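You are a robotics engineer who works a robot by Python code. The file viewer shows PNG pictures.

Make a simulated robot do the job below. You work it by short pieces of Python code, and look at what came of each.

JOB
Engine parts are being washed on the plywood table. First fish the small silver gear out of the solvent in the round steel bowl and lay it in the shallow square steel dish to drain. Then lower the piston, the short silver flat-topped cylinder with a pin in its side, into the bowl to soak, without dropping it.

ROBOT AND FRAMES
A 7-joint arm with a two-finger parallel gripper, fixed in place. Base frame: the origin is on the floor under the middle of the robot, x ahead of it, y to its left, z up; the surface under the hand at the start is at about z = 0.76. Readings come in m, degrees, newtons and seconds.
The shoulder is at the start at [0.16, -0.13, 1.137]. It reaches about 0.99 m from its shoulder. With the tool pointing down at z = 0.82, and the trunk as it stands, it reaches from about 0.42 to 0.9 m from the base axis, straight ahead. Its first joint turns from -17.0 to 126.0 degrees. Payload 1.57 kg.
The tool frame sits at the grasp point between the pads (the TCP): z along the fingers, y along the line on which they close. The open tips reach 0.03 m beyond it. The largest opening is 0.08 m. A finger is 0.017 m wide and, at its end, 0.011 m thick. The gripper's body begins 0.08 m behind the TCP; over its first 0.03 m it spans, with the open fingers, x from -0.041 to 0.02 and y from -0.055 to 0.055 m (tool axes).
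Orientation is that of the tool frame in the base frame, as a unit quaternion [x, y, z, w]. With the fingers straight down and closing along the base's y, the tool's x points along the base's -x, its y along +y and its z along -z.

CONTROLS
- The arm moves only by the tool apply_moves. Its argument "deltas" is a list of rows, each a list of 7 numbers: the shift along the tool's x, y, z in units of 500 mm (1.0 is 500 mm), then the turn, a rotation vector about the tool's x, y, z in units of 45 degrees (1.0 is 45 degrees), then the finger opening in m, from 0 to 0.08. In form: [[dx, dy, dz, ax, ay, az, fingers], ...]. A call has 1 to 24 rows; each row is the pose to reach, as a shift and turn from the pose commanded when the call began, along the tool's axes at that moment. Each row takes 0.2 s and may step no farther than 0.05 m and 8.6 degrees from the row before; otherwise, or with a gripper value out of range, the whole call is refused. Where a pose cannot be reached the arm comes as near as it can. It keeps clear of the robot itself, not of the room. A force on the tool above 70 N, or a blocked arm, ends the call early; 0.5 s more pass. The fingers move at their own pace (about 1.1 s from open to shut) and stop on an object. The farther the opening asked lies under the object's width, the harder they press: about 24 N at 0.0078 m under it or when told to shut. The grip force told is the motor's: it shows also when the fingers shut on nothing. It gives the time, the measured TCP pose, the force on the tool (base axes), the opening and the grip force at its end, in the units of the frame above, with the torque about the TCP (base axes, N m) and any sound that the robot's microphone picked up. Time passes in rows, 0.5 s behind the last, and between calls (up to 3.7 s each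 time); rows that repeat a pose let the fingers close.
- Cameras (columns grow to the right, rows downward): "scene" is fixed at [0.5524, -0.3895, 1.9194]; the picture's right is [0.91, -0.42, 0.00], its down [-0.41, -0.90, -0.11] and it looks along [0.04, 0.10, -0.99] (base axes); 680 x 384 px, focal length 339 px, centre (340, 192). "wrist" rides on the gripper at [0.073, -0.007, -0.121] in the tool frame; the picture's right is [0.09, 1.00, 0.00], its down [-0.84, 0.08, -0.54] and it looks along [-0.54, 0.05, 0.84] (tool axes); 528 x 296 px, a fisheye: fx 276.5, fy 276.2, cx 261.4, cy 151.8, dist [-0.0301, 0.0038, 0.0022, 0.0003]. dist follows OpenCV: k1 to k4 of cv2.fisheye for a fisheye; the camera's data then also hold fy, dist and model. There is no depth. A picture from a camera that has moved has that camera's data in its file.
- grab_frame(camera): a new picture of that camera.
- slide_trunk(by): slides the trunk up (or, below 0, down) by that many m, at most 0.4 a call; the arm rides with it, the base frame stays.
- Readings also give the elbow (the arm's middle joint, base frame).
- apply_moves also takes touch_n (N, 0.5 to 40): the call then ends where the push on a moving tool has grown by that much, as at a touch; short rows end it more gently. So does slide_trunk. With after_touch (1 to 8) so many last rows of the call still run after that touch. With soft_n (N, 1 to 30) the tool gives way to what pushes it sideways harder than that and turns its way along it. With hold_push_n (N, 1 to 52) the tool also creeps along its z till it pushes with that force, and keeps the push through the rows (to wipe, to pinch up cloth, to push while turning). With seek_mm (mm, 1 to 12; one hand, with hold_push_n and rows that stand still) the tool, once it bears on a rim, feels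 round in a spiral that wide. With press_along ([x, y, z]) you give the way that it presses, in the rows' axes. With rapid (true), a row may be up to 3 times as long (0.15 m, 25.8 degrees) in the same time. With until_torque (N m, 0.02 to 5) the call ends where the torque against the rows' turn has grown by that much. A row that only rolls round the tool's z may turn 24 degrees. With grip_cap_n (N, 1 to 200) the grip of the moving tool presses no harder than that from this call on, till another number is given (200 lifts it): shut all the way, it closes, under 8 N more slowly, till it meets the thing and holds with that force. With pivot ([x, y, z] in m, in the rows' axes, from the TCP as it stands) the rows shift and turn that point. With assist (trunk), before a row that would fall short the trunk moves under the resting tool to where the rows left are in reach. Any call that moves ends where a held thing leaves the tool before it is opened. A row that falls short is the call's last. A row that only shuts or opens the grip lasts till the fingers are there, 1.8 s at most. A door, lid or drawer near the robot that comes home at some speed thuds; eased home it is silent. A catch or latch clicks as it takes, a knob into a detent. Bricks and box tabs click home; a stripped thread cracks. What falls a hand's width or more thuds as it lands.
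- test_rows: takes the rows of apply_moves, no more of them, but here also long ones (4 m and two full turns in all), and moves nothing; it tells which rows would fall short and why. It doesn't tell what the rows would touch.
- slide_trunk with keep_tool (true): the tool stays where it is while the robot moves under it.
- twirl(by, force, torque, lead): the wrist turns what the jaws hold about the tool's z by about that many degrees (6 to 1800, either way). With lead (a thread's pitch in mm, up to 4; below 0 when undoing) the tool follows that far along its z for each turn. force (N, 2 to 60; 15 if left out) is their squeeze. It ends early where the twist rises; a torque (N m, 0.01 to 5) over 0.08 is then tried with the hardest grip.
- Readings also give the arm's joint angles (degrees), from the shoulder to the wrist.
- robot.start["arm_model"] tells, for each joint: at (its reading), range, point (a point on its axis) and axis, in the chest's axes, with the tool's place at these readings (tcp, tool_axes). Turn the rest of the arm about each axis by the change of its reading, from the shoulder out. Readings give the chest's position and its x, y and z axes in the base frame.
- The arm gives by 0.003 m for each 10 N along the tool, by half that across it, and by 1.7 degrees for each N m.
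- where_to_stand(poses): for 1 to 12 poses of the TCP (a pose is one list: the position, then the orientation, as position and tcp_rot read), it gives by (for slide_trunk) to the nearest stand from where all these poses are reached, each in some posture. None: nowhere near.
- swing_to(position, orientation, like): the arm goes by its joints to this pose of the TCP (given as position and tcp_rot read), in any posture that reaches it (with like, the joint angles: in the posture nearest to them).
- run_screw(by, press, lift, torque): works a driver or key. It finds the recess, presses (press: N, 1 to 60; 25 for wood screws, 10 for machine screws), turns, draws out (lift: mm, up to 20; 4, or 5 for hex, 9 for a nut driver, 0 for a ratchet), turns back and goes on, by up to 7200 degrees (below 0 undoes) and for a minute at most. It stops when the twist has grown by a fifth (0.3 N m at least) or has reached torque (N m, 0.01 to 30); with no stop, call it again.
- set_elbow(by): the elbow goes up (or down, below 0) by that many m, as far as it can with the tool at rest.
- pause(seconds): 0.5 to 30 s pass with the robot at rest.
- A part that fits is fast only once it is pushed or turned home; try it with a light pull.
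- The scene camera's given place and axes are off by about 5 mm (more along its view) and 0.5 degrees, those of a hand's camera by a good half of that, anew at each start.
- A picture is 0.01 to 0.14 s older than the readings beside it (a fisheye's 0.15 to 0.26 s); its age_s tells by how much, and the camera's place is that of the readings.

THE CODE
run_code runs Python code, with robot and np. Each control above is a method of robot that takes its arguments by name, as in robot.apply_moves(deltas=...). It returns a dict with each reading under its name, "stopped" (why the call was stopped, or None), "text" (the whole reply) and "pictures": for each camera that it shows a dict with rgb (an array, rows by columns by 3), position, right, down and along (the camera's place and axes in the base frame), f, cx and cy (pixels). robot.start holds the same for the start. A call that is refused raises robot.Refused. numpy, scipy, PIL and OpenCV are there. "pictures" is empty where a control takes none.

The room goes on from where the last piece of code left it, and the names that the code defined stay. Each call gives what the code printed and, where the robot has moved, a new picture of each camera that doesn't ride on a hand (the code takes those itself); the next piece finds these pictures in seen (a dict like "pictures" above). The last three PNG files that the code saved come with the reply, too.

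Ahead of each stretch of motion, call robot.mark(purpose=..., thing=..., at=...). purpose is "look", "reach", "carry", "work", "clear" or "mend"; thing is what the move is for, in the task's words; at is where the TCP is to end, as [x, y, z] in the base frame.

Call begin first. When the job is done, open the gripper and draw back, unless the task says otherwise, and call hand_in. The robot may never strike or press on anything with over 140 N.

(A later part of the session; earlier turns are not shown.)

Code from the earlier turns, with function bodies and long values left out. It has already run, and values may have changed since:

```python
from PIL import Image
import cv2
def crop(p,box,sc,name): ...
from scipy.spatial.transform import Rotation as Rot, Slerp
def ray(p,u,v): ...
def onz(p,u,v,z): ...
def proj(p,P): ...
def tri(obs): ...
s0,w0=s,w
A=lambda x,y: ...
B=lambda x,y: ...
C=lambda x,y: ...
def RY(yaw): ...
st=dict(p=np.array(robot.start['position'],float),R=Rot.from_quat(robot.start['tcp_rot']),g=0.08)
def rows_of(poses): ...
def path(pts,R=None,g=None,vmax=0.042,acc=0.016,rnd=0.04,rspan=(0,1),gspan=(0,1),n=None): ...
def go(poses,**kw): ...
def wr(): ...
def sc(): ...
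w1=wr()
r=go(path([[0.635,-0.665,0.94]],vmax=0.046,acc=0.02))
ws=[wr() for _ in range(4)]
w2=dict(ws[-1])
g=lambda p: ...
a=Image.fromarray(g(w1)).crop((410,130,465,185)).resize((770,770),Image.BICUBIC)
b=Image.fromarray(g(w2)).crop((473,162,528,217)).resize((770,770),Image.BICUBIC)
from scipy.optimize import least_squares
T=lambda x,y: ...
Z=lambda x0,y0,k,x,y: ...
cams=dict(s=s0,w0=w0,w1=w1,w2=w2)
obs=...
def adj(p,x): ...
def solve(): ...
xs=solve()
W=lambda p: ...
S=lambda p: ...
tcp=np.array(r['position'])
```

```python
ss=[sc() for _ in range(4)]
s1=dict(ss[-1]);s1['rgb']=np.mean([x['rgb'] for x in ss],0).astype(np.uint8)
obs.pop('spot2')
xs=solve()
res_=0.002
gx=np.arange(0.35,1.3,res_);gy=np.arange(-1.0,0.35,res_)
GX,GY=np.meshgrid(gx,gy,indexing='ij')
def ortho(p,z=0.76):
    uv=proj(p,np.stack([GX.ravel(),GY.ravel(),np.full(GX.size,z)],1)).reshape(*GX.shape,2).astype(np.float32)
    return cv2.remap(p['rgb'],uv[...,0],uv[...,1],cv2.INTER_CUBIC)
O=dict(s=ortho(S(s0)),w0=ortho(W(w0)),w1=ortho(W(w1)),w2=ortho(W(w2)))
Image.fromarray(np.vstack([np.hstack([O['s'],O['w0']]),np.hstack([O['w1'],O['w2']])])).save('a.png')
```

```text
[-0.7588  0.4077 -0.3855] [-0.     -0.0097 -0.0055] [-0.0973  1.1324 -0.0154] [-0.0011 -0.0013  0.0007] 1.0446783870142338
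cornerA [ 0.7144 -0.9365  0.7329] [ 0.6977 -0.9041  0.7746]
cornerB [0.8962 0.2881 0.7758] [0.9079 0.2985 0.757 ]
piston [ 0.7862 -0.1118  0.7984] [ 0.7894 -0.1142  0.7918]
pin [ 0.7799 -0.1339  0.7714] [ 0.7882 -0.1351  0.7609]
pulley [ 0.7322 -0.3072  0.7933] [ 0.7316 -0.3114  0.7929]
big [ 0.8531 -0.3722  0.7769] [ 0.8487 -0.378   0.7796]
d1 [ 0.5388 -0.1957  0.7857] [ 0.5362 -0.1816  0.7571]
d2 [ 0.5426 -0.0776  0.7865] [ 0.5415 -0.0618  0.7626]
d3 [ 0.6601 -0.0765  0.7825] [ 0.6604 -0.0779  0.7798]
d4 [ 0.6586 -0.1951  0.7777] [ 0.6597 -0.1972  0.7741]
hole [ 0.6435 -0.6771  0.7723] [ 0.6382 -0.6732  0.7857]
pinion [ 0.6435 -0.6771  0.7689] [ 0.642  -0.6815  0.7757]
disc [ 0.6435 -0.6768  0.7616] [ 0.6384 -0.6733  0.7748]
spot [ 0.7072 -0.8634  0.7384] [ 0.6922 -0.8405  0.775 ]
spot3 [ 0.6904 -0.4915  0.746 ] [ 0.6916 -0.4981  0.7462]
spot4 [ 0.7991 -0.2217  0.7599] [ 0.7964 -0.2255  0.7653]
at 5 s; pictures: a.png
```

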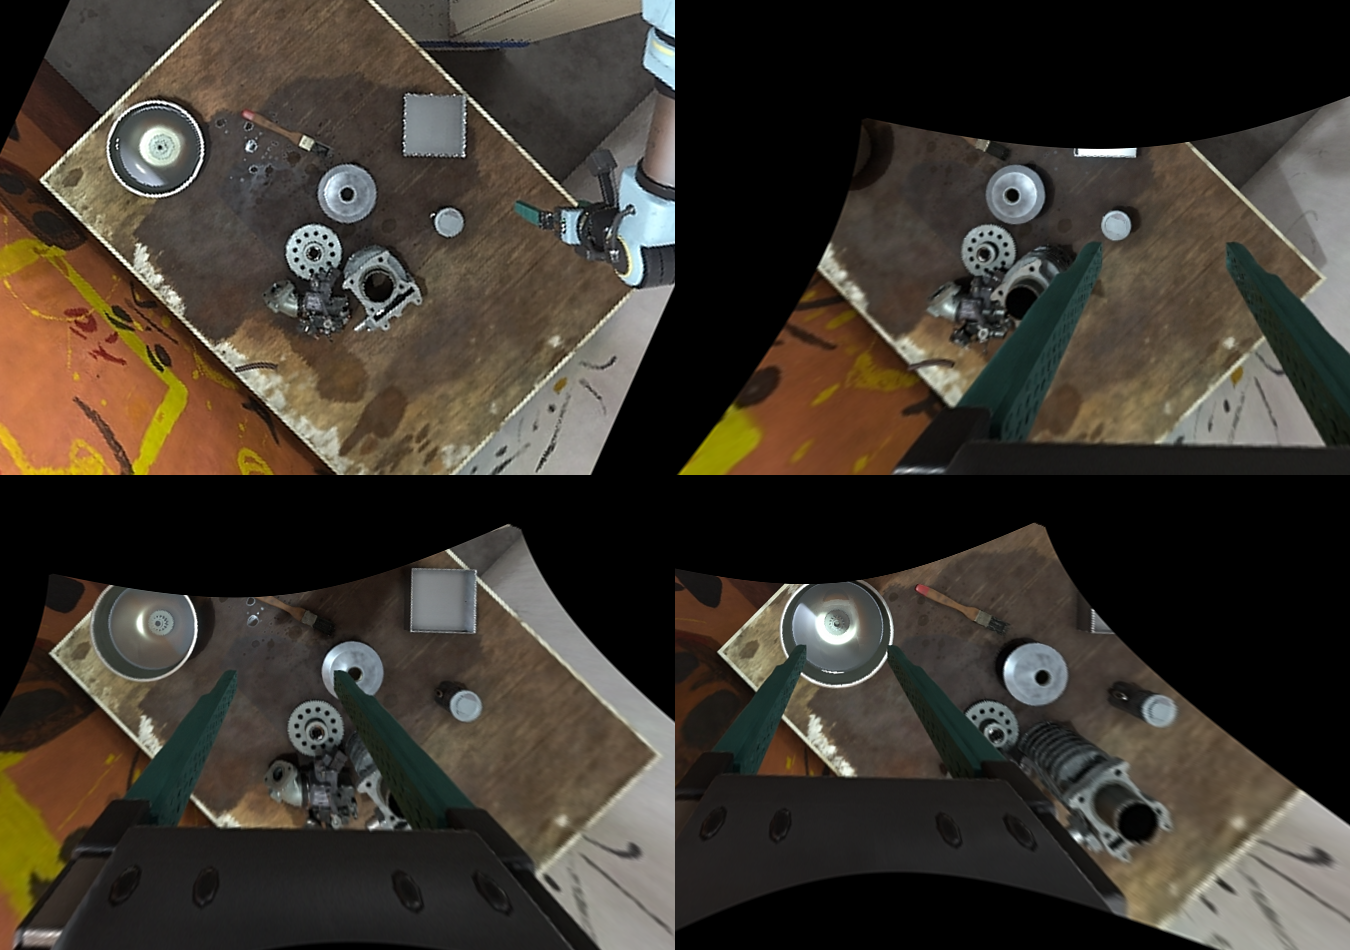

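```python
def hp(im):
    g=cv2.cvtColor(im,cv2.COLOR_RGB2GRAY).astype(np.float32);g=np.log(g+10)
    return cv2.GaussianBlur(g,(0,0),1.2)-cv2.GaussianBlur(g,(0,0),8)
H={k:hp(v) for k,v in O.items()}
cur=dict(s=S(s0),w0=W(w0),w1=W(w1),w2=W(w2))
seeds={'t1':((73,176),['w1','w2']),'t2':((145,255),['w1','w2']),'t3':((232,352),['w0','w1']),'t4':((553,343),['w0','w1']),'t5':((389,224),['w0','w1']),'t6':((297,166),['w0','w1','w2']),'t7':((172,298),['w0','w2']),'t8':((45,181),['w1','w2'])}
for n,((u,v),cs) in seeds.items():
    o={'s':tuple(proj(cur['s'],[gx[v],gy[u],.76])[0])}
    h=13;m=12
    t=H['s'][v-h:v+h+1,u-h:u+h+1]
    for c in cs:
        cc=cv2.matchTemplate(H[c][v-h-m:v+h+m+1,u-h-m:u+h+m+1],t,cv2.TM_CCOEFF_NORMED)
        j,i=np.unravel_index(cc.argmax(),cc.shape)
        if 0<i<2*m and 0<j<2*m and cc.max()>.5:
            di=.5*(cc[j,i-1]-cc[j,i+1])/(cc[j,i-1]-2*cc[j,i]+cc[j,i+1]);dj=.5*(cc[j-1,i]-cc[j+1,i])/(cc[j-1,i]-2*cc[j,i]+cc[j+1,i])
            o[c]=tuple(proj(cur[c],[gx[v]+(j+dj-m)*res_,gy[u]+(i+di-m)*res_,.76])[0])
            print(n,c,round(cc.max(),2),round(j+dj-m,1),round(i+di-m,1))
    if len(o)>1: obs[n]=o
flat=lambda n:n.startswith(('corner','spot')) or (n[0]=='t' and n[1:].isdigit())
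def solve2(sf=0.01,sp=.0015,sr=.2,verbose=True):
    names=list(obs);wn=[c for c in cams if c[0]=='w'];n0=20+6*len(wn)
    X0=[tri([(cams[c],*uv) for c,uv in obs[n].items()])[0] for n in names]
    def mk(x):
        cs={}
        for k,p in cams.items():
            if k[0]=='s': q=adj(p,x[:6]);q['f']=p['f']*(1+x[13])
            else:
                i=wn.index(k);q=adj(adj(p,x[6:12]),x[20+6*i:26+6*i]);q['f']=p['f']*(1+x[14]);q['fy']=p['fy']*(1+x[14]);q['cx']=p['cx']+100*x[15];q['cy']=p['cy']+100*x[16]
            cs[k]=q
        return cs
    def res(x):
        cs=mk(x)
        r=[x[:3]/np.radians(.5),x[3:6]/.006,x[6:9]/np.radians(.3),x[9:12]/.003,[x[12]/.005],x[13:15]/sf,x[15:20]/sf]
        for i in range(len(wn)): r+= [x[20+6*i:23+6*i]/np.radians(sr),x[23+6*i:26+6*i]/sp]
        for i,n in enumerate(names):
            X=x[n0+3*i:n0+3+3*i]
            if flat(n): r.append([(X[2]-.76-x[12])/.0003])
            for c,uv in obs[n].items():
                e=(proj(cs[c],X)[0]-uv)/0.5
                r.append(e/(1+e*e/4)**.25)
        return np.concatenate(r)
    o=least_squares(res,np.r_[np.zeros(n0),np.ravel(X0)],x_scale=0.01)
    x=o.x
    print('S',np.degrees(x[:3]),x[3:6],'W',np.degrees(x[6:9]),x[9:12],'tab',.76+x[12],'f',x[13:17],'cost',o.cost)
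    if verbose:
        for i,k in enumerate(wn): print(k,np.degrees(x[20+6*i:23+6*i]),x[23+6*i:26+6*i])
    P={n:x[n0+3*i:n0+3+3*i] for i,n in enumerate(names)};cs=mk(x)
    for n in names:
        if verbose or not flat(n): print(n,P[n],np.round([np.linalg.norm(proj(cs[c],P[n])[0]-uv) for c,uv in obs[n].items()],1))
    return x,cs,P
x2,cs,P=solve2(sf=1e-5,verbose=False)
x2,cs,P=solve2()
```

```text
t1 w1 0.9 -1.4 7.9
t1 w2 0.95 -3.1 1.6
t2 w1 0.98 -3.2 4.9
t2 w2 0.99 -4.0 -1.2
t3 w0 0.95 -4.5 4.6
t4 w0 0.98 1.5 -1.0
t4 w1 0.97 4.3 6.8
t5 w0 0.78 -0.1 0.7
t5 w1 0.61 0.6 2.8
t6 w0 0.77 0.1 2.7
t6 w1 0.8 -0.7 1.6
t6 w2 0.88 -0.4 -2.8
t7 w0 0.96 -4.3 8.2
t7 w2 0.76 -11.0 -8.9
t8 w1 0.95 -1.5 9.5
t8 w2 0.96 -3.1 2.9
S [-0.3554  0.5268  0.051 ] [ 0.0017  0.0027 -0.0022] W [-0.098   0.1349 -0.1795] [ 0.0009  0.0002 -0.0003] tab 0.7576663462739105 f [-0.  0. -0. -0.] cost 43.32988115927549
piston [ 0.7899 -0.1178  0.7932] [0.2 0.1 0.4 0.5]
pin [ 0.7782 -0.1494  0.7748] [0. 0.]
pulley [ 0.733  -0.3143  0.794 ] [0.2 0.3 0.5 0.4]
big [ 0.8519 -0.3804  0.78  ] [0.1 1.9 0.4 0.4]
d1 [ 0.5413 -0.2001  0.7793] [0.1 0.1]
d2 [ 0.5462 -0.0809  0.7777] [0.3 0.1]
d3 [ 0.6635 -0.0812  0.7745] [0.2 0.1 0.2]
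d4 [ 0.6606 -0.2013  0.7757] [0.3 0.2 0.1 0.2]
hole [ 0.6409 -0.6776  0.7872] [0.2 0.2 0.1]
pinion [ 0.6409 -0.6777  0.7839] [0.3 0.2]
disc [ 0.6409 -0.6775  0.7769] [0.  0.2 0.1]
S [-0.3534  0.5315  0.0534] [ 0.0019  0.0025 -0.0005] W [-0.1117  0.1011 -0.1772] [ 0.0008  0.0003 -0.0008] tab 0.7575273623358139 f [-0.0017  0.0013 -0.0024 -0.0006] cost 43.11029089287223
w0 [-0.0202  0.0538  0.0348] [0.0009 0.0003 0.0006]
w1 [ 0.0014 -0.145   0.0085] [-0.0025 -0.0009  0.0004]
w2 [-0.0309  0.1361 -0.122 ] [ 0.0018  0.0007 -0.0012]
cornerA [ 0.7067 -0.9249  0.7575] [0.9 0.4 0.2]
cornerB [0.9096 0.2928 0.7575] [0.1 0.1 0.1]
piston [ 0.7904 -0.1177  0.7932] [0.2 0.1 0.3 0.4]
pin [ 0.7788 -0.1489  0.7745] [0. 0.]
pulley [ 0.7334 -0.3141  0.7939] [0.3 0.3 0.5 0.4]
big [ 0.8524 -0.3803  0.7799] [0.1 1.9 0.4 0.4]
d1 [ 0.5417 -0.2     0.7793] [0.1 0.1]
d2 [ 0.5466 -0.0807  0.7776] [0.3 0.1]
d3 [ 0.6639 -0.081   0.7745] [0.2 0.1 0.2]
d4 [ 0.661  -0.2012  0.7756] [0.4 0.2 0.1 0.2]
hole [ 0.6412 -0.6777  0.7872] [0.2 0.2 0.1]
pinion [ 0.6412 -0.6777  0.7839] [0.3 0.2]
disc [ 0.6413 -0.6775  0.7768] [0.  0.2 0.1]
spot [ 0.7018 -0.8579  0.7576] [0.4 0.4 0.2]
spot3 [ 0.6882 -0.4986  0.7575] [0.3 0.3]
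spot4 [ 0.8025 -0.2298  0.7575] [0.5 0.2 0.6]
t1 [ 0.7003 -0.8575  0.7575] [0.3 0.2 0.1]
t2 [ 0.8593 -0.7155  0.7576] [0.3 0.1 0.3]
t3 [ 1.0541 -0.5449  0.7575] [0.1 0.1]
t4 [1.0434 0.0984 0.7576] [0.2 0.4 0.3]
t5 [ 0.8014 -0.2273  0.7576] [0.4 0.4 0.9]
t6 [ 0.6834 -0.411   0.7575] [0.2 0.3 0.6 0.6]
t7 [ 0.9417 -0.6744  0.7574] [3.5 3.  3.2]
t8 [ 0.7105 -0.9132  0.7575] [0.5 0.  0.2]
at 5 s; pictures: none, as the robot has not moved
```

```python
obs.pop('t7')
x2,cs,P=solve2(sf=1e-5,verbose=False)
def circ(pts,x0):
    def res(x): return [np.linalg.norm(onz(cs[c],*uv,x[2])[:2]-x[:2])-x[3] for c,uv in pts]
    o=least_squares(res,x0);return o.x,np.abs(o.fun).max()
rim=[('s',B(*q)) for q in [(256,459),(705,459),(481,231),(481,687)]]+[('w1',T(*q)) for q in [(99,110),(407,140),(270,328),(160,266),(370,262),(372,5)]]+[('w2',T(*q)) for q in [(451,220),(1013,220),(735,488),(560,432),(900,437),(520,50),(950,62)]]
print('rim',circ(rim,[.64,-.68,.83,.09]))
liq=[('w1',T(*q)) for q in [(140,120),(280,293),(190,245),(165,25)]]+[('w2',T(*q)) for q in [(505,210),(971,215),(735,439),(590,380),(940,325),(900,55)]]
print('liq',circ(liq,[.64,-.68,.81,.08]))
disc=[('w1',Z(65,10,16,*q)) for q in [(262,480),(705,480),(480,203),(490,740)]]+[('w2',Z(210,35,14,*q)) for q in [(168,470),(810,470),(490,178),(490,785)]]
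print('disc',circ(disc,[.64,-.68,.78,.025]))
pn=[('w2',Z(210,35,14,*q)) for q in [(288,500),(675,500),(490,318),(470,688)]]
print([onz(cs[c],*uv,.784) for c,uv in pn])
print('floor ring',[onz(cs['w1'],*Z(65,10,16,*q),.77) for q in [(855,450),(770,230),(560,70),(770,720)]])
# fingertips in w2
for nm,p in (('raw',w2),('fit',cs['w2'])):
    a=onz(p,*Z(150,85,7,284,122),.9105);b=onz(p,*Z(150,85,7,1218,205),.9105);print(nm,a,b,(a+b)/2,np.linalg.norm(a-b))
    a=onz(p,*Z(150,85,7,290,275),.9105);b=onz(p,*Z(150,85,7,1183,345),.9105);print(nm,a,b,(a+b)/2,np.linalg.norm(a-b))
crop(w1,(20,0,170,120),8,'a.png');crop(w2,(140,0,350,170),6,'b.png')
```

```text
S [-0.297   0.3814  0.0991] [ 0.0029  0.0033 -0.0022] W [ 0.0442  0.2186 -0.118 ] [ 0.0011  0.     -0.0005] tab 0.7574563068847571 f [-0.  0. -0.  0.] cost 20.638744125534565
piston [ 0.789  -0.1167  0.793 ] [0.2 0.1 0.3 0.4]
pin [ 0.7774 -0.1479  0.7742] [0. 0.]
pulley [ 0.7321 -0.3133  0.7934] [0.2 0.2 0.5 0.4]
big [ 0.851  -0.3795  0.7788] [0.2 1.7 0.4 0.4]
d1 [ 0.5401 -0.1988  0.7796] [0.1 0.1]
d2 [ 0.545  -0.0796  0.7784] [0.2 0.1]
d3 [ 0.6624 -0.0801  0.775 ] [0.2 0.1 0.1]
d4 [ 0.6596 -0.2002  0.7758] [0.3 0.3 0.2 0.2]
hole [ 0.6395 -0.6768  0.7869] [0.3 0.1 0.1]
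pinion [ 0.6394 -0.6769  0.7836] [0.3 0.2]
disc [ 0.6395 -0.6766  0.7765] [0.2 0.2 0.1]
rim (array([ 0.6392, -0.6765,  0.8212,  0.0886]), np.float64(0.006480309228139303))
liq (array([ 0.64  , -0.6751,  0.8005,  0.0793]), np.float64(0.002302063246227587))
disc (array([ 0.6396, -0.6766,  0.7778,  0.0247]), np.float64(0.00026279652883035715))
[array([ 0.64  , -0.6913,  0.784 ]), array([ 0.6376, -0.6625,  0.784 ]), array([ 0.6246, -0.6773,  0.784 ]), array([ 0.654 , -0.6766,  0.784 ])]
floor ring [array([ 0.6414, -0.6404,  0.77  ]), array([ 0.6208, -0.6484,  0.77  ]), array([ 0.6041, -0.6705,  0.77  ]), array([ 0.6659, -0.651 ,  0.77  ])]
raw [ 0.6255 -0.7083  0.9105] [ 0.6262 -0.626   0.9105] [ 0.6258 -0.6671  0.9105] 0.08237453161957926
raw [ 0.6405 -0.7082  0.9105] [ 0.6405 -0.6264  0.9105] [ 0.6405 -0.6673  0.9105] 0.08173548525489935
fit [ 0.6254 -0.7047  0.9105] [ 0.6258 -0.6215  0.9105] [ 0.6256 -0.6631  0.9105] 0.08317666472168801
fit [ 0.6406 -0.7044  0.9105] [ 0.6402 -0.6219  0.9105] [ 0.6404 -0.6632  0.9105] 0.08251261801250306
at 5 s; pictures: a.png, b.png
```

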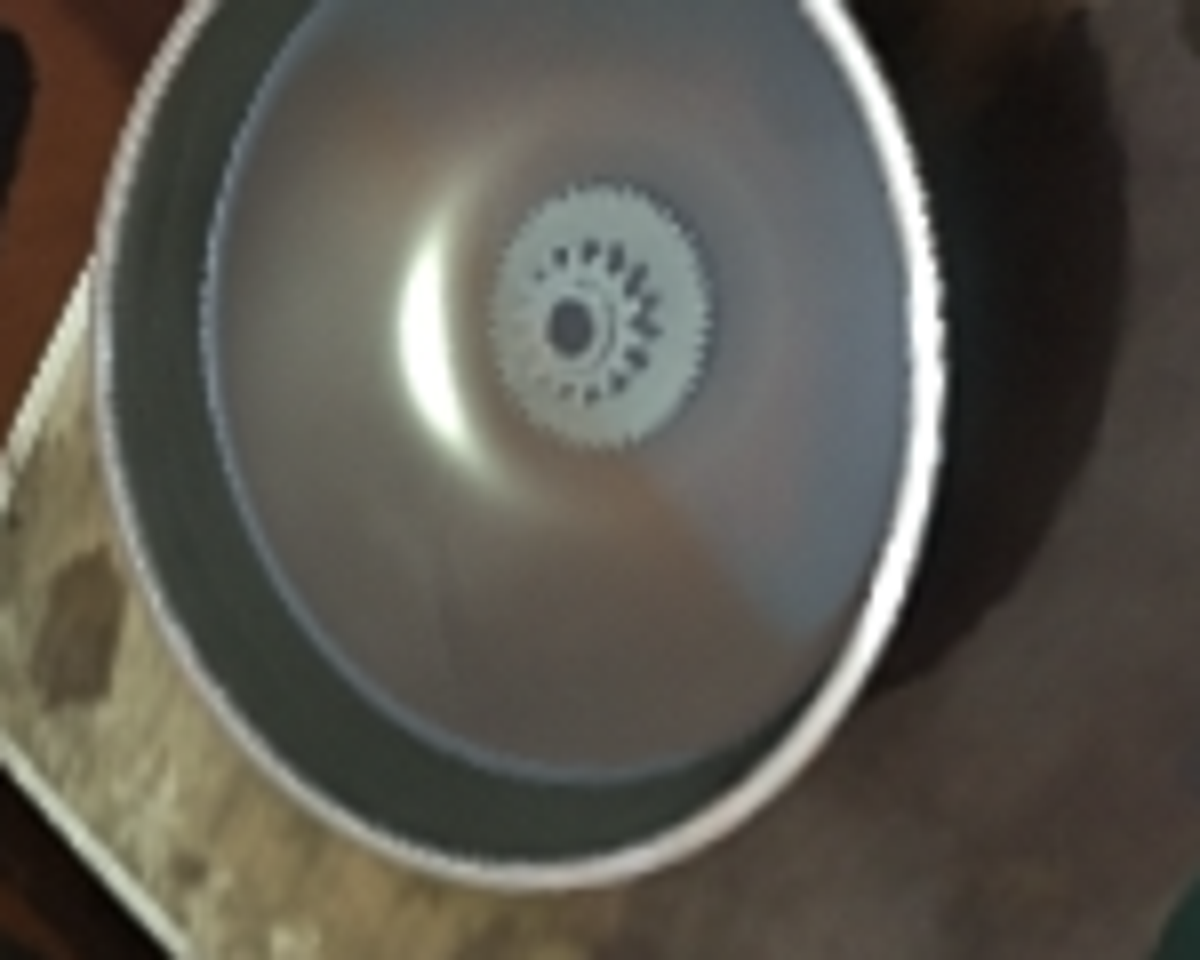

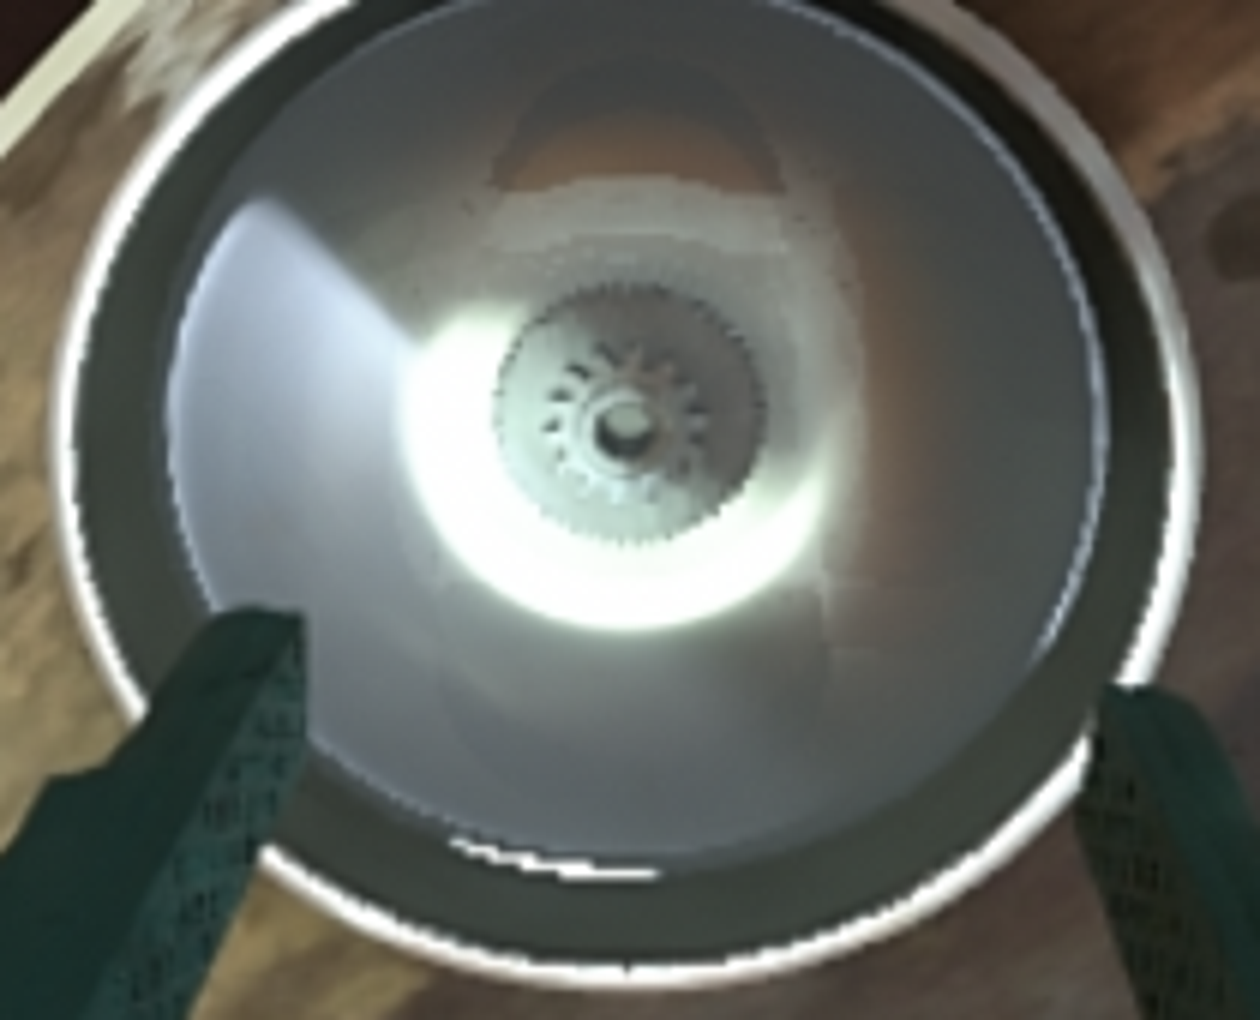

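```python
robot.mark(purpose='reach',thing='small silver gear',at=[0.6405,-0.6775,0.799])
r=go(path([[0.6405,-0.6775,0.88],[0.6405,-0.6775,0.828]],g=0.042,acc=0.012))
w3=wr()
crop(w3,(160,30,360,190),6,'a.png')
print(w3['position'])
```

```text
t: 6.8
position: [0.6375, -0.6781, 0.8294]
tcp_rot: [0.0, 1.0, 0.001, 0.0]
ft_force: [0.3, -0.4, -0.1]
wrist_torque: [0.0, 0.0, 0.0]
finger_gap: 0.042
gripper_force: 0.0
joint angles: [49.2, 75.1, 0.8, 45.4, -0.9, 59.7, -48.5]
elbow: [0.4216, -0.4316, 1.2047]
joints allow a turn about the tool's z of: [240.0, -140.0]
trunk travel left (down, up): [-0.712, 0.078]
chest position: [0.161, 0.0002, 1.1374]
chest axes: [[1.0, 0.0, -0.0006], [0.0, 1.0, 0.0006], [0.0006, -0.0006, 1.0]]
cmd [ 0.6405 -0.6775  0.828 ]
[ 0.564  -0.6858  0.9513]
at 7 s; pictures: scene, a.png
```

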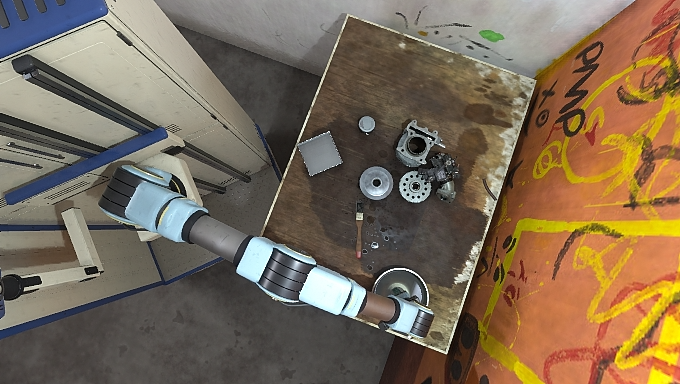

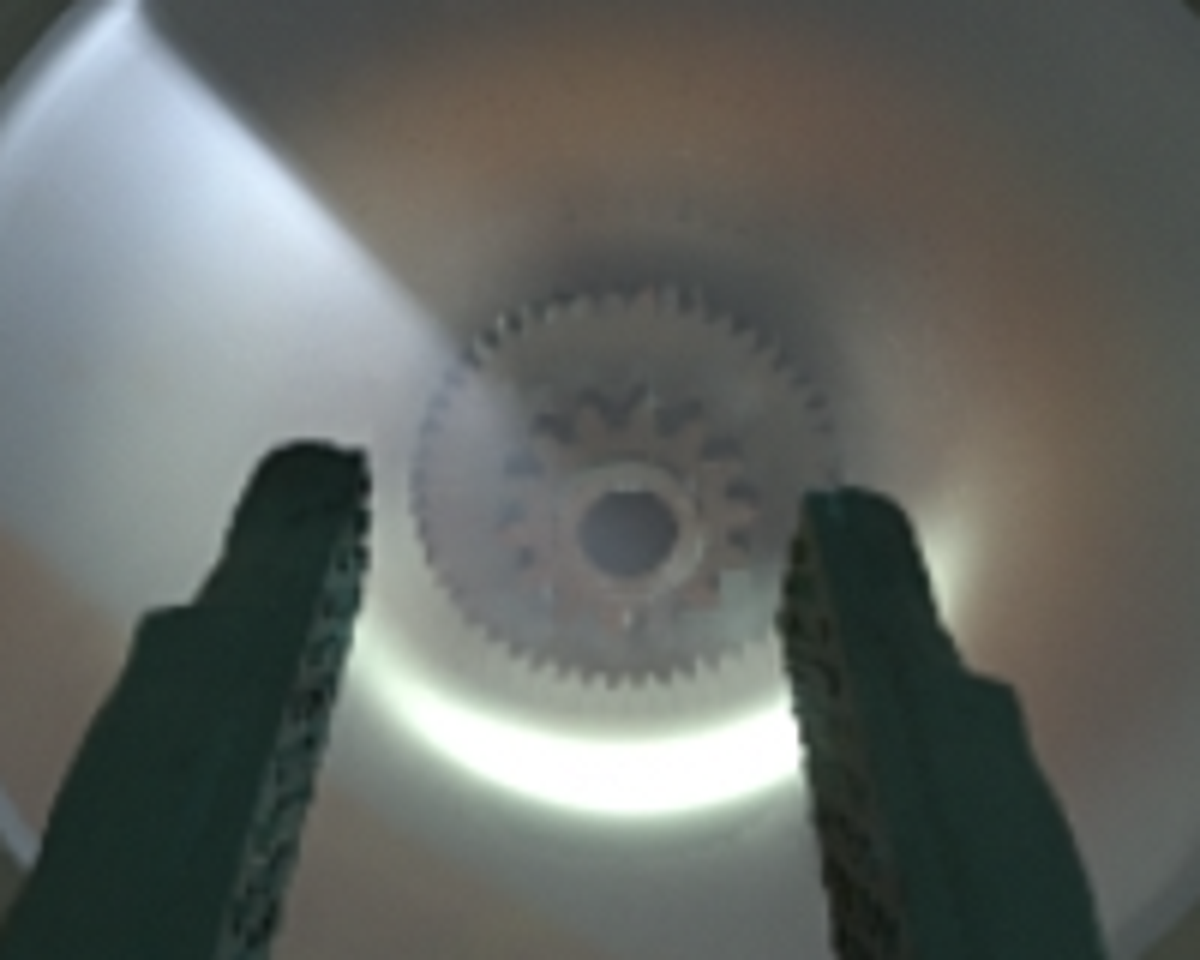

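```python
cams['w3']=w3
obs['hole']['w3']=Z(160,30,6,628,532);obs['disc']['w3']=Z(160,30,6,628,490)
x3,cs3,P3=solve2(sf=1e-5,verbose=False)
W=lambda p:adj(p,x2[6:12])
for nm,p in (('raw',w3),('W',W(w3)),('fit',cs3['w3'])):
    zt=p['position'][2]-0.121-0.029
    q=[onz(p,*Z(160,30,6,*uv),zt) for uv in [(368,452),(805,493),(361,605),(778,615)]]
    print(nm,np.array(q),np.mean(q,0))
    print(' hole',onz(p,*obs['hole']['w3'],.787),'disc',onz(p,*obs['disc']['w3'],.777))
w3b=wr();print(w3b['position']);crop(w3b,(0,0,528,296),3,'a.png')
```

```text
S [-0.2777  0.3867  0.0476] [ 0.0031  0.0033 -0.001 ] W [ 0.0254  0.2253 -0.1608] [ 0.0011 -0.     -0.0005] tab 0.7584112499829223 f [-0.  0. -0.  0.] cost 21.581090719342725
piston [ 0.7889 -0.1167  0.7938] [0.2 0.1 0.3 0.4]
pin [ 0.7773 -0.148   0.7752] [0. 0.]
pulley [ 0.7323 -0.313   0.7943] [0.2 0.2 0.4 0.4]
big [ 0.851  -0.379   0.7798] [0.2 1.7 0.4 0.4]
d1 [ 0.5404 -0.1989  0.7802] [0.1 0. ]
d2 [ 0.5453 -0.0799  0.779 ] [0.2 0.1]
d3 [ 0.6625 -0.0803  0.7757] [0.2 0.1 0.1]
d4 [ 0.6598 -0.2003  0.7765] [0.3 0.3 0.2 0.2]
hole [ 0.6401 -0.6759  0.7882] [0.3 0.1 0.2 0.1]
pinion [ 0.64   -0.676   0.7845] [0.3 0.2]
disc [ 0.64   -0.6758  0.7774] [0.1 0.2 0.1 0.1]
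raw [[ 0.629  -0.7037  0.8013]
 [ 0.6295 -0.6602  0.8013]
 [ 0.6462 -0.704   0.8013]
 [ 0.6435 -0.661   0.8013]] [ 0.6371 -0.6822  0.8013]
 hole [ 0.6424 -0.6765  0.787 ] disc [ 0.6418 -0.6765  0.777 ]
W [[ 0.6285 -0.702   0.8017]
 [ 0.629  -0.6586  0.8017]
 [ 0.6458 -0.7022  0.8017]
 [ 0.643  -0.6593  0.8017]] [ 0.6366 -0.6805  0.8017]
 hole [ 0.642  -0.6748  0.787 ] disc [ 0.6414 -0.6747  0.777 ]
fit [[ 0.6275 -0.7029  0.8012]
 [ 0.6279 -0.6595  0.8012]
 [ 0.6448 -0.7032  0.8012]
 [ 0.6419 -0.6602  0.8012]] [ 0.6355 -0.6815  0.8012]
 hole [ 0.6408 -0.6758  0.787 ] disc [ 0.6402 -0.6757  0.777 ]
[ 0.564  -0.6858  0.9513]
at 7 s; pictures: a.png
```

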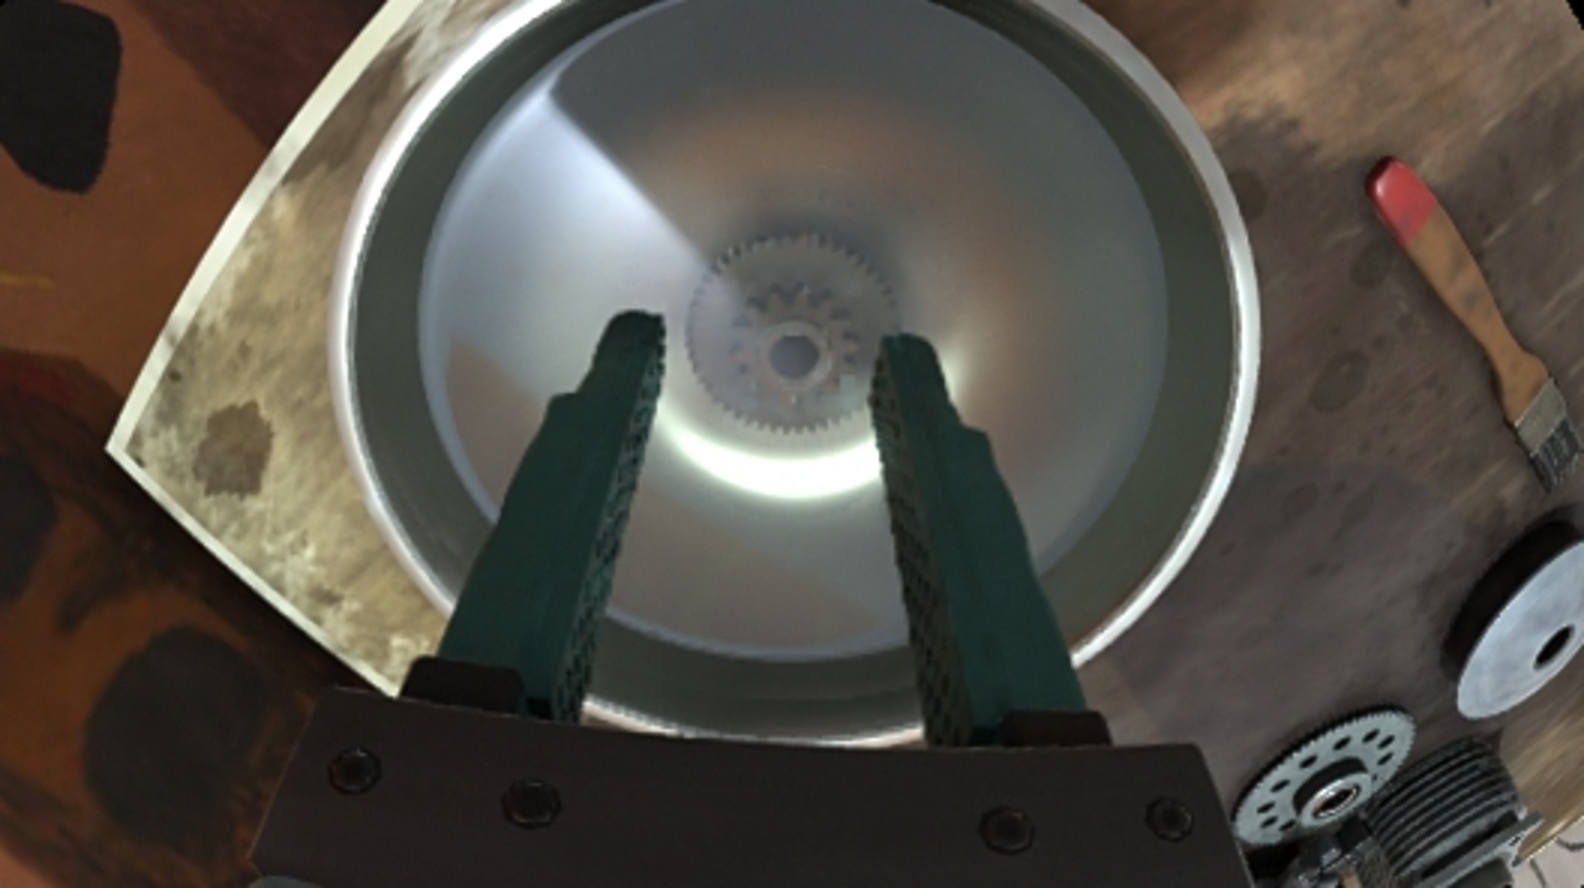

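```python
gx_,gy_=0.645,-0.6725
robot.mark(purpose='reach',thing='small silver gear',at=[gx_,gy_,0.798])
ps=[([0.643,-0.6748,0.825],RY(0),.042),([gx_,gy_,0.821],RY(0),.042)]+[([gx_,gy_,z],RY(0),.042) for z in (.816,.812,.809,.8065,.804,.802,.800,.798)]
r=go(ps,touch_n=2.5)
w4=wr();crop(w4,(160,30,360,190),6,'a.png');print(w4['position'])
```

```text
t: 9.3
position: [0.6428, -0.6733, 0.8034]
tcp_rot: [0.0, 1.0, 0.001, 0.0]
ft_force: [0.1, -0.5, 0.7]
wrist_torque: [-0.04, -0.02, 0.02]
finger_gap: 0.042
gripper_force: 0.1
joint angles: [48.6, 77.9, 0.8, 43.8, -0.9, 58.4, -48.0]
elbow: [0.4257, -0.4301, 1.1812]
joints allow a turn about the tool's z of: [240.0, -140.0]
trunk travel left (down, up): [-0.712, 0.078]
chest position: [0.161, 0.0002, 1.1374]
chest axes: [[1.0, 0.0, -0.0006], [0.0, 1.0, 0.0005], [0.0006, -0.0005, 1.0]]
stopped in row 10: the force on the tool changed by as much as was asked; the commanded pose now lies on the row's line, as far along as the tool got
cmd [ 0.6428 -0.6733  0.8034]
[ 0.5686 -0.679   0.9248]
at 9 s; pictures: scene, a.png
```

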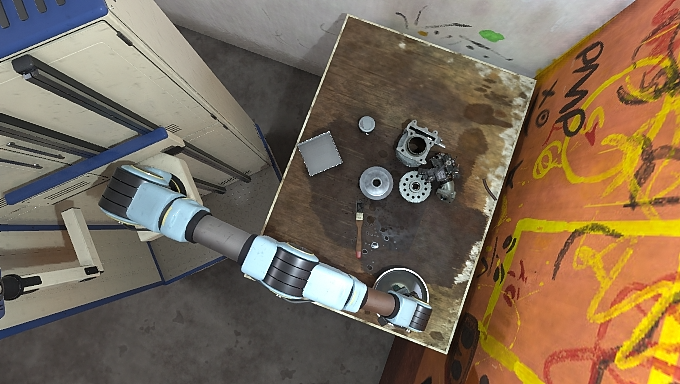

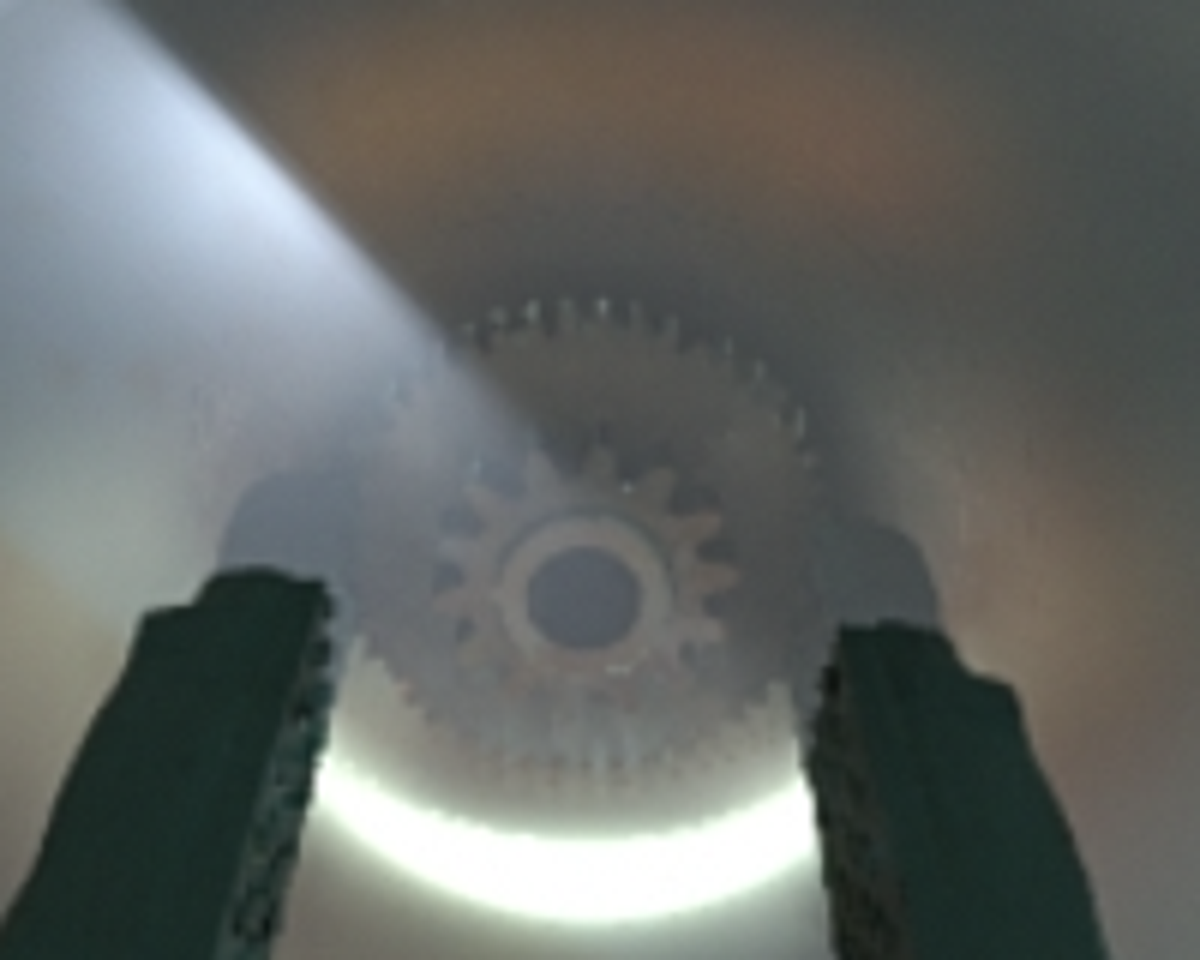

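```python
st.update(p=np.array([gx_,gy_,0.8022]),R=RY(0))
r=go([([gx_,gy_,0.8027],RY(0),.036),([gx_,gy_,0.8027],RY(0),.016)])
w5=wr();crop(w5,(160,30,360,190),6,'a.png')
```

```text
t: 10.3
position: [0.6434, -0.6726, 0.8036]
tcp_rot: [0.0, 1.0, 0.001, 0.0]
ft_force: [-0.3, -0.5, 0.1]
wrist_torque: [0.0, 0.03, -0.03]
finger_gap: 0.0277
gripper_force: 24.3
joint angles: [48.6, 77.8, 0.8, 43.9, -0.9, 58.5, -47.9]
elbow: [0.4257, -0.4301, 1.1812]
joints allow a turn about the tool's z of: [240.0, -140.0]
trunk travel left (down, up): [-0.712, 0.078]
chest position: [0.161, 0.0002, 1.1374]
chest axes: [[1.0, 0.0, -0.0006], [0.0, 1.0, 0.0005], [0.0006, -0.0005, 1.0]]
cmd [ 0.645  -0.6725  0.8027]
at 10 s; pictures: scene, a.png
```

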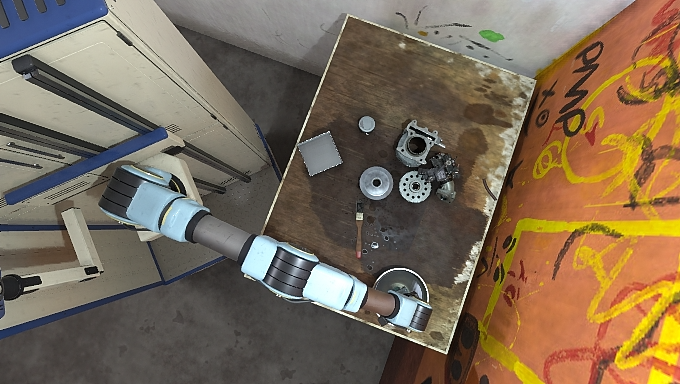

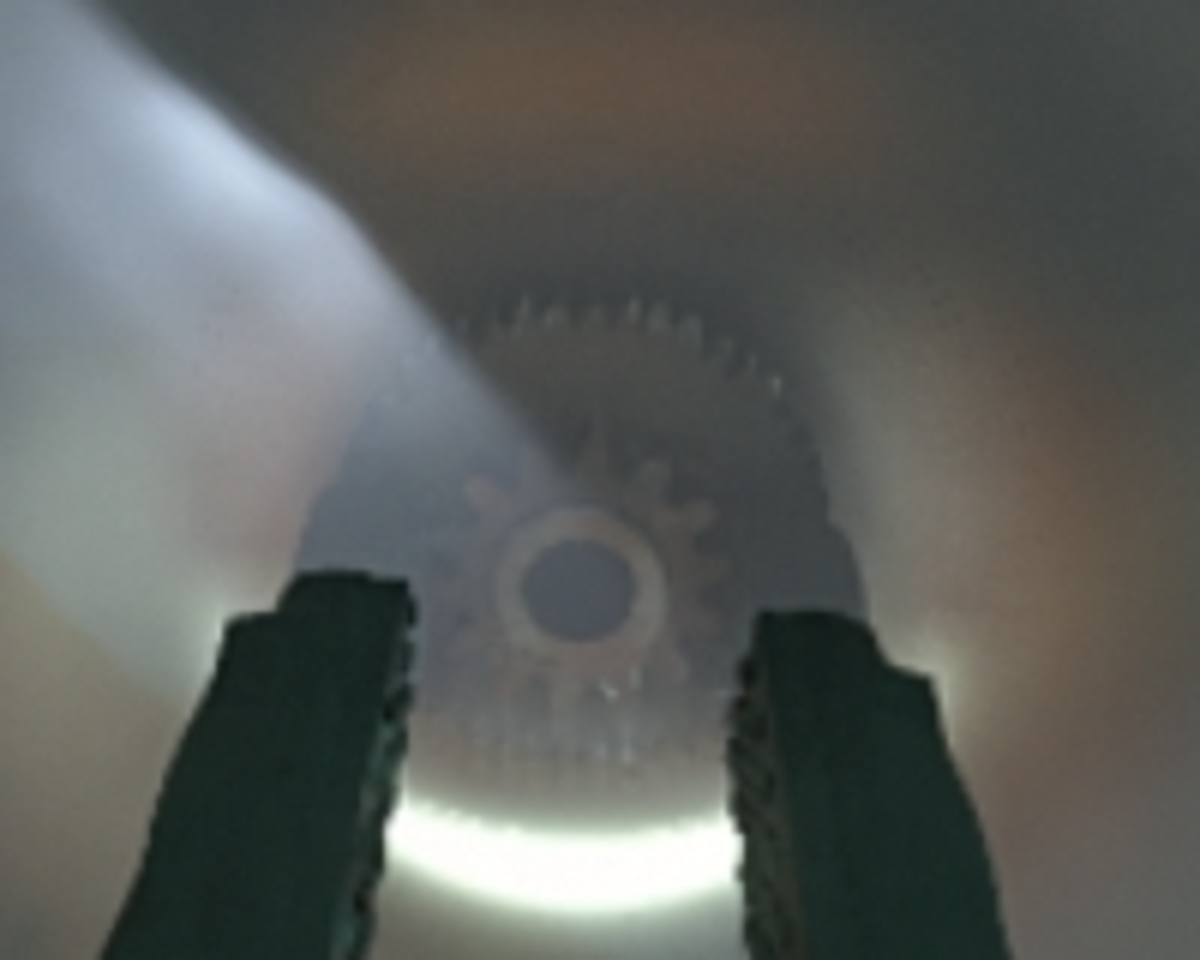

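```python
robot.mark(purpose='carry',thing='small silver gear',at=[0.604,-0.139,0.802])
r=go(path([[gx_,gy_,0.89]],vmax=0.014,acc=0.004))
w6=wr();crop(w6,(160,30,360,190),6,'a.png')
```

```text
t: 12.6
position: [0.6433, -0.6716, 0.891]
tcp_rot: [0.0, 1.0, 0.002, -0.002]
ft_force: [0.6, -0.5, -1.1]
wrist_torque: [0.0, 0.0, -0.01]
finger_gap: 0.0277
gripper_force: 24.0
joint angles: [48.7, 69.2, 1.0, 47.5, -1.0, 63.5, -47.8]
elbow: [0.417, -0.4225, 1.2453]
joints allow a turn about the tool's z of: [240.0, -140.0]
trunk travel left (down, up): [-0.712, 0.078]
chest position: [0.1611, 0.0001, 1.1374]
chest axes: [[1.0, 0.0, -0.0006], [0.0, 1.0, 0.0006], [0.0006, -0.0006, 1.0]]
cmd [ 0.645  -0.6725  0.89  ]
at 13 s; pictures: scene, a.png
```

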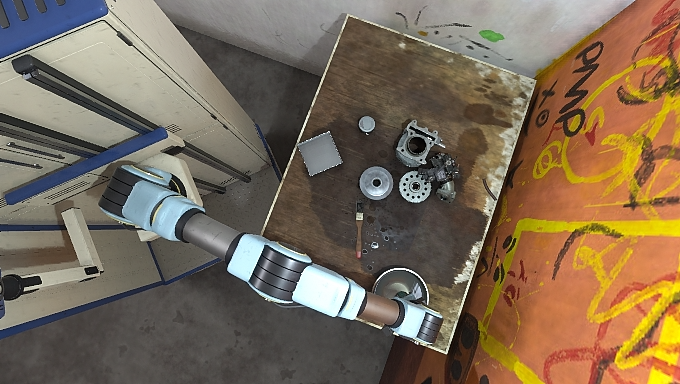

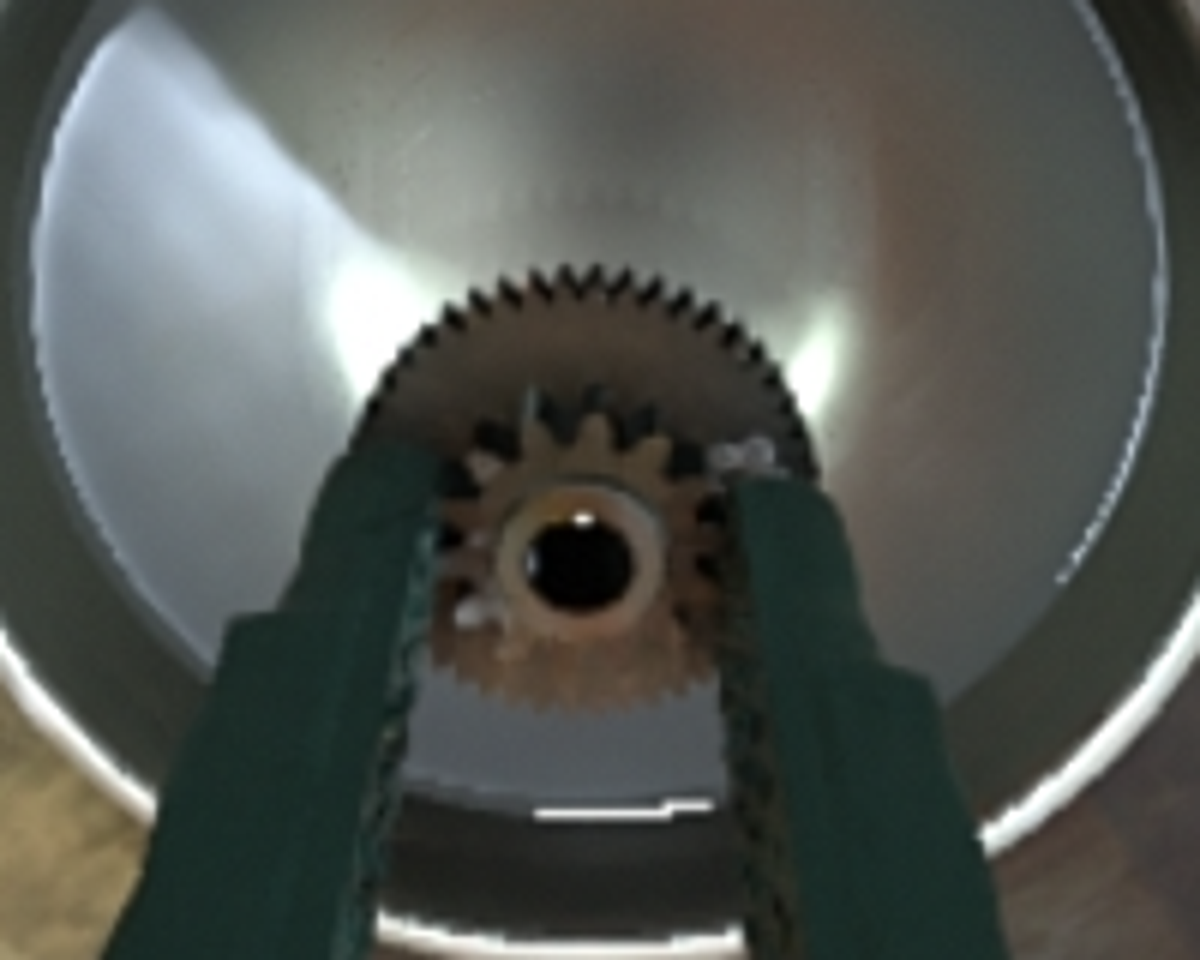

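```python
ps=path([[0.603,-0.139,0.895],[0.603,-0.139,0.825]],vmax=0.04,acc=0.011,rnd=0.07);print(len(ps))
r=go(ps)
w7=wr();crop(w7,(0,0,528,296),3,'a.png')
```

```text
18
t: 16.8
position: [0.6013, -0.1396, 0.8261]
tcp_rot: [0.0, 1.0, 0.001, -0.002]
ft_force: [0.5, -0.8, -1.4]
wrist_torque: [-0.02, 0.01, -0.01]
finger_gap: 0.0277
gripper_force: 24.1
joint angles: [0.8, 45.9, -0.7, 120.1, 2.6, 14.1, -3.8]
elbow: [0.4763, -0.1339, 1.392]
joints allow a turn about the tool's z of: [210.0, -230.0]
trunk travel left (down, up): [-0.712, 0.078]
chest position: [0.1611, 0.001, 1.1374]
chest axes: [[1.0, 0.0001, -0.0006], [-0.0001, 1.0, -0.0002], [0.0006, 0.0002, 1.0]]
cmd [ 0.603 -0.139  0.825]
at 17 s; pictures: scene, a.png
```

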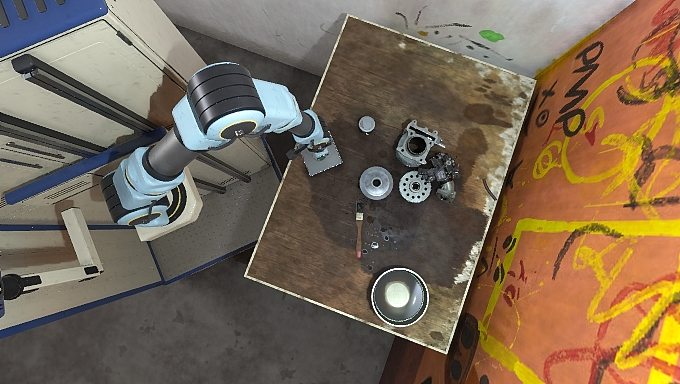

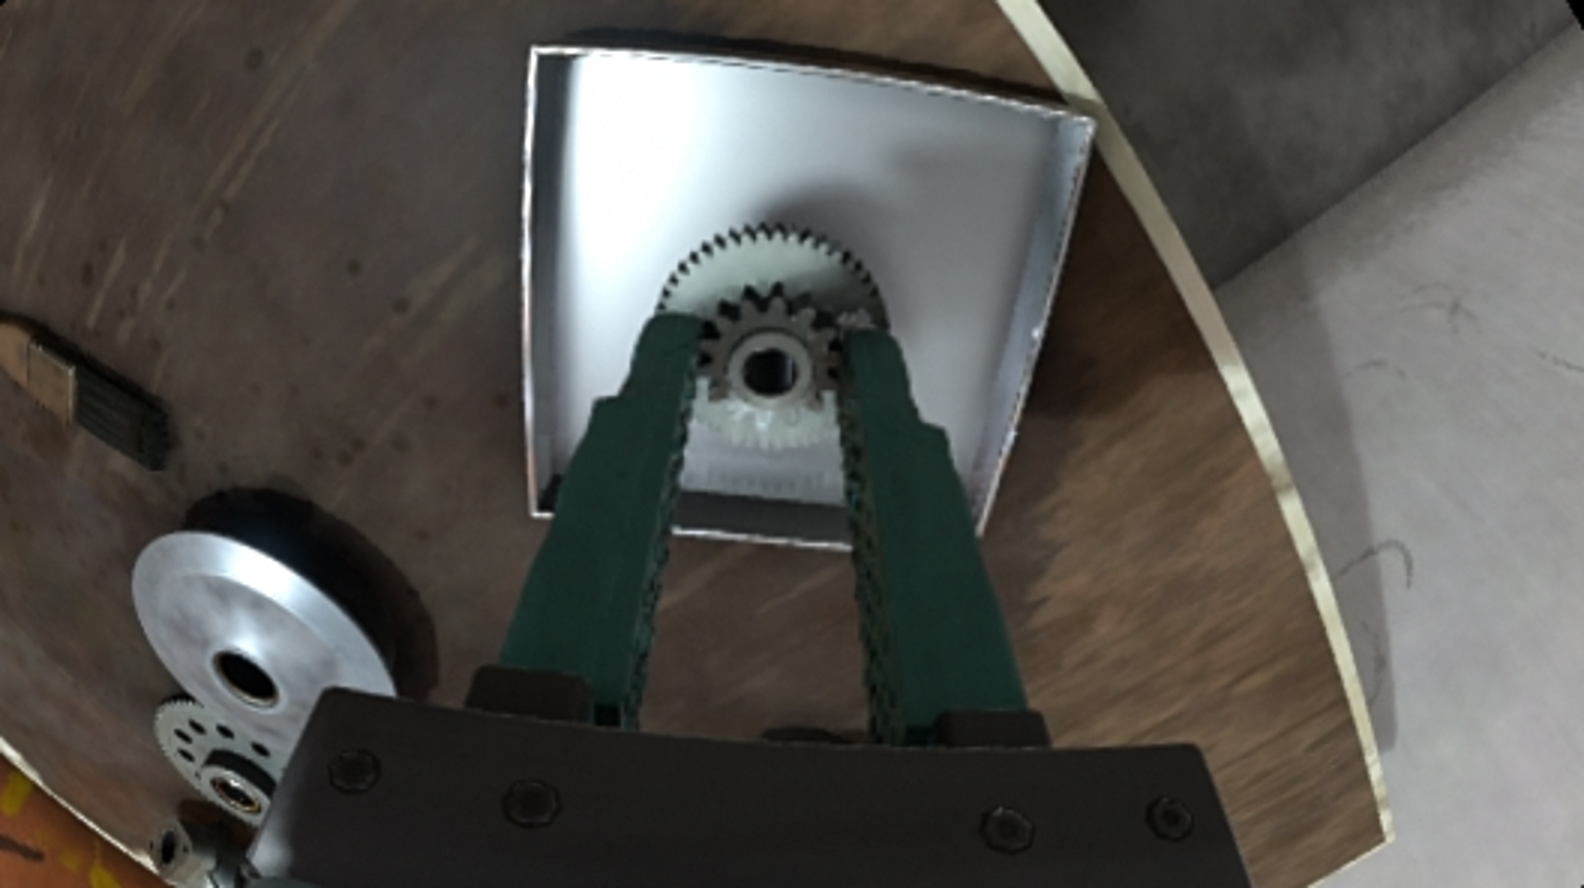

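```python
ps=[([.603,-.139,z],RY(0),.016) for z in (.821,.816,.812,.809,.8065,.8045,.8025,.8005,.7985,.7965,.7945,.7925,.7905)]
r=go(ps,touch_n=2.5)
w8=wr();crop(w8,(160,30,360,190),6,'a.png')
```

```text
t: 19.2
position: [0.601, -0.1376, 0.8027]
tcp_rot: [0.0, 1.0, 0.001, -0.002]
ft_force: [1.4, -0.2, -0.1]
wrist_torque: [-0.01, -0.03, -0.01]
finger_gap: 0.0277
gripper_force: 24.1
joint angles: [0.8, 49.4, -0.6, 118.9, 2.6, 11.8, -3.7]
elbow: [0.4894, -0.1341, 1.3716]
joints allow a turn about the tool's z of: [220.0, -230.0]
trunk travel left (down, up): [-0.712, 0.078]
chest position: [0.1611, 0.001, 1.1374]
chest axes: [[1.0, 0.0, -0.0006], [0.0, 1.0, -0.0002], [0.0006, 0.0002, 1.0]]
stopped in row 10: the force on the tool changed by as much as was asked; the commanded pose now lies on the row's line, as far along as the tool got
cmd [ 0.601  -0.1376  0.8027]
at 19 s; pictures: scene, a.png
```

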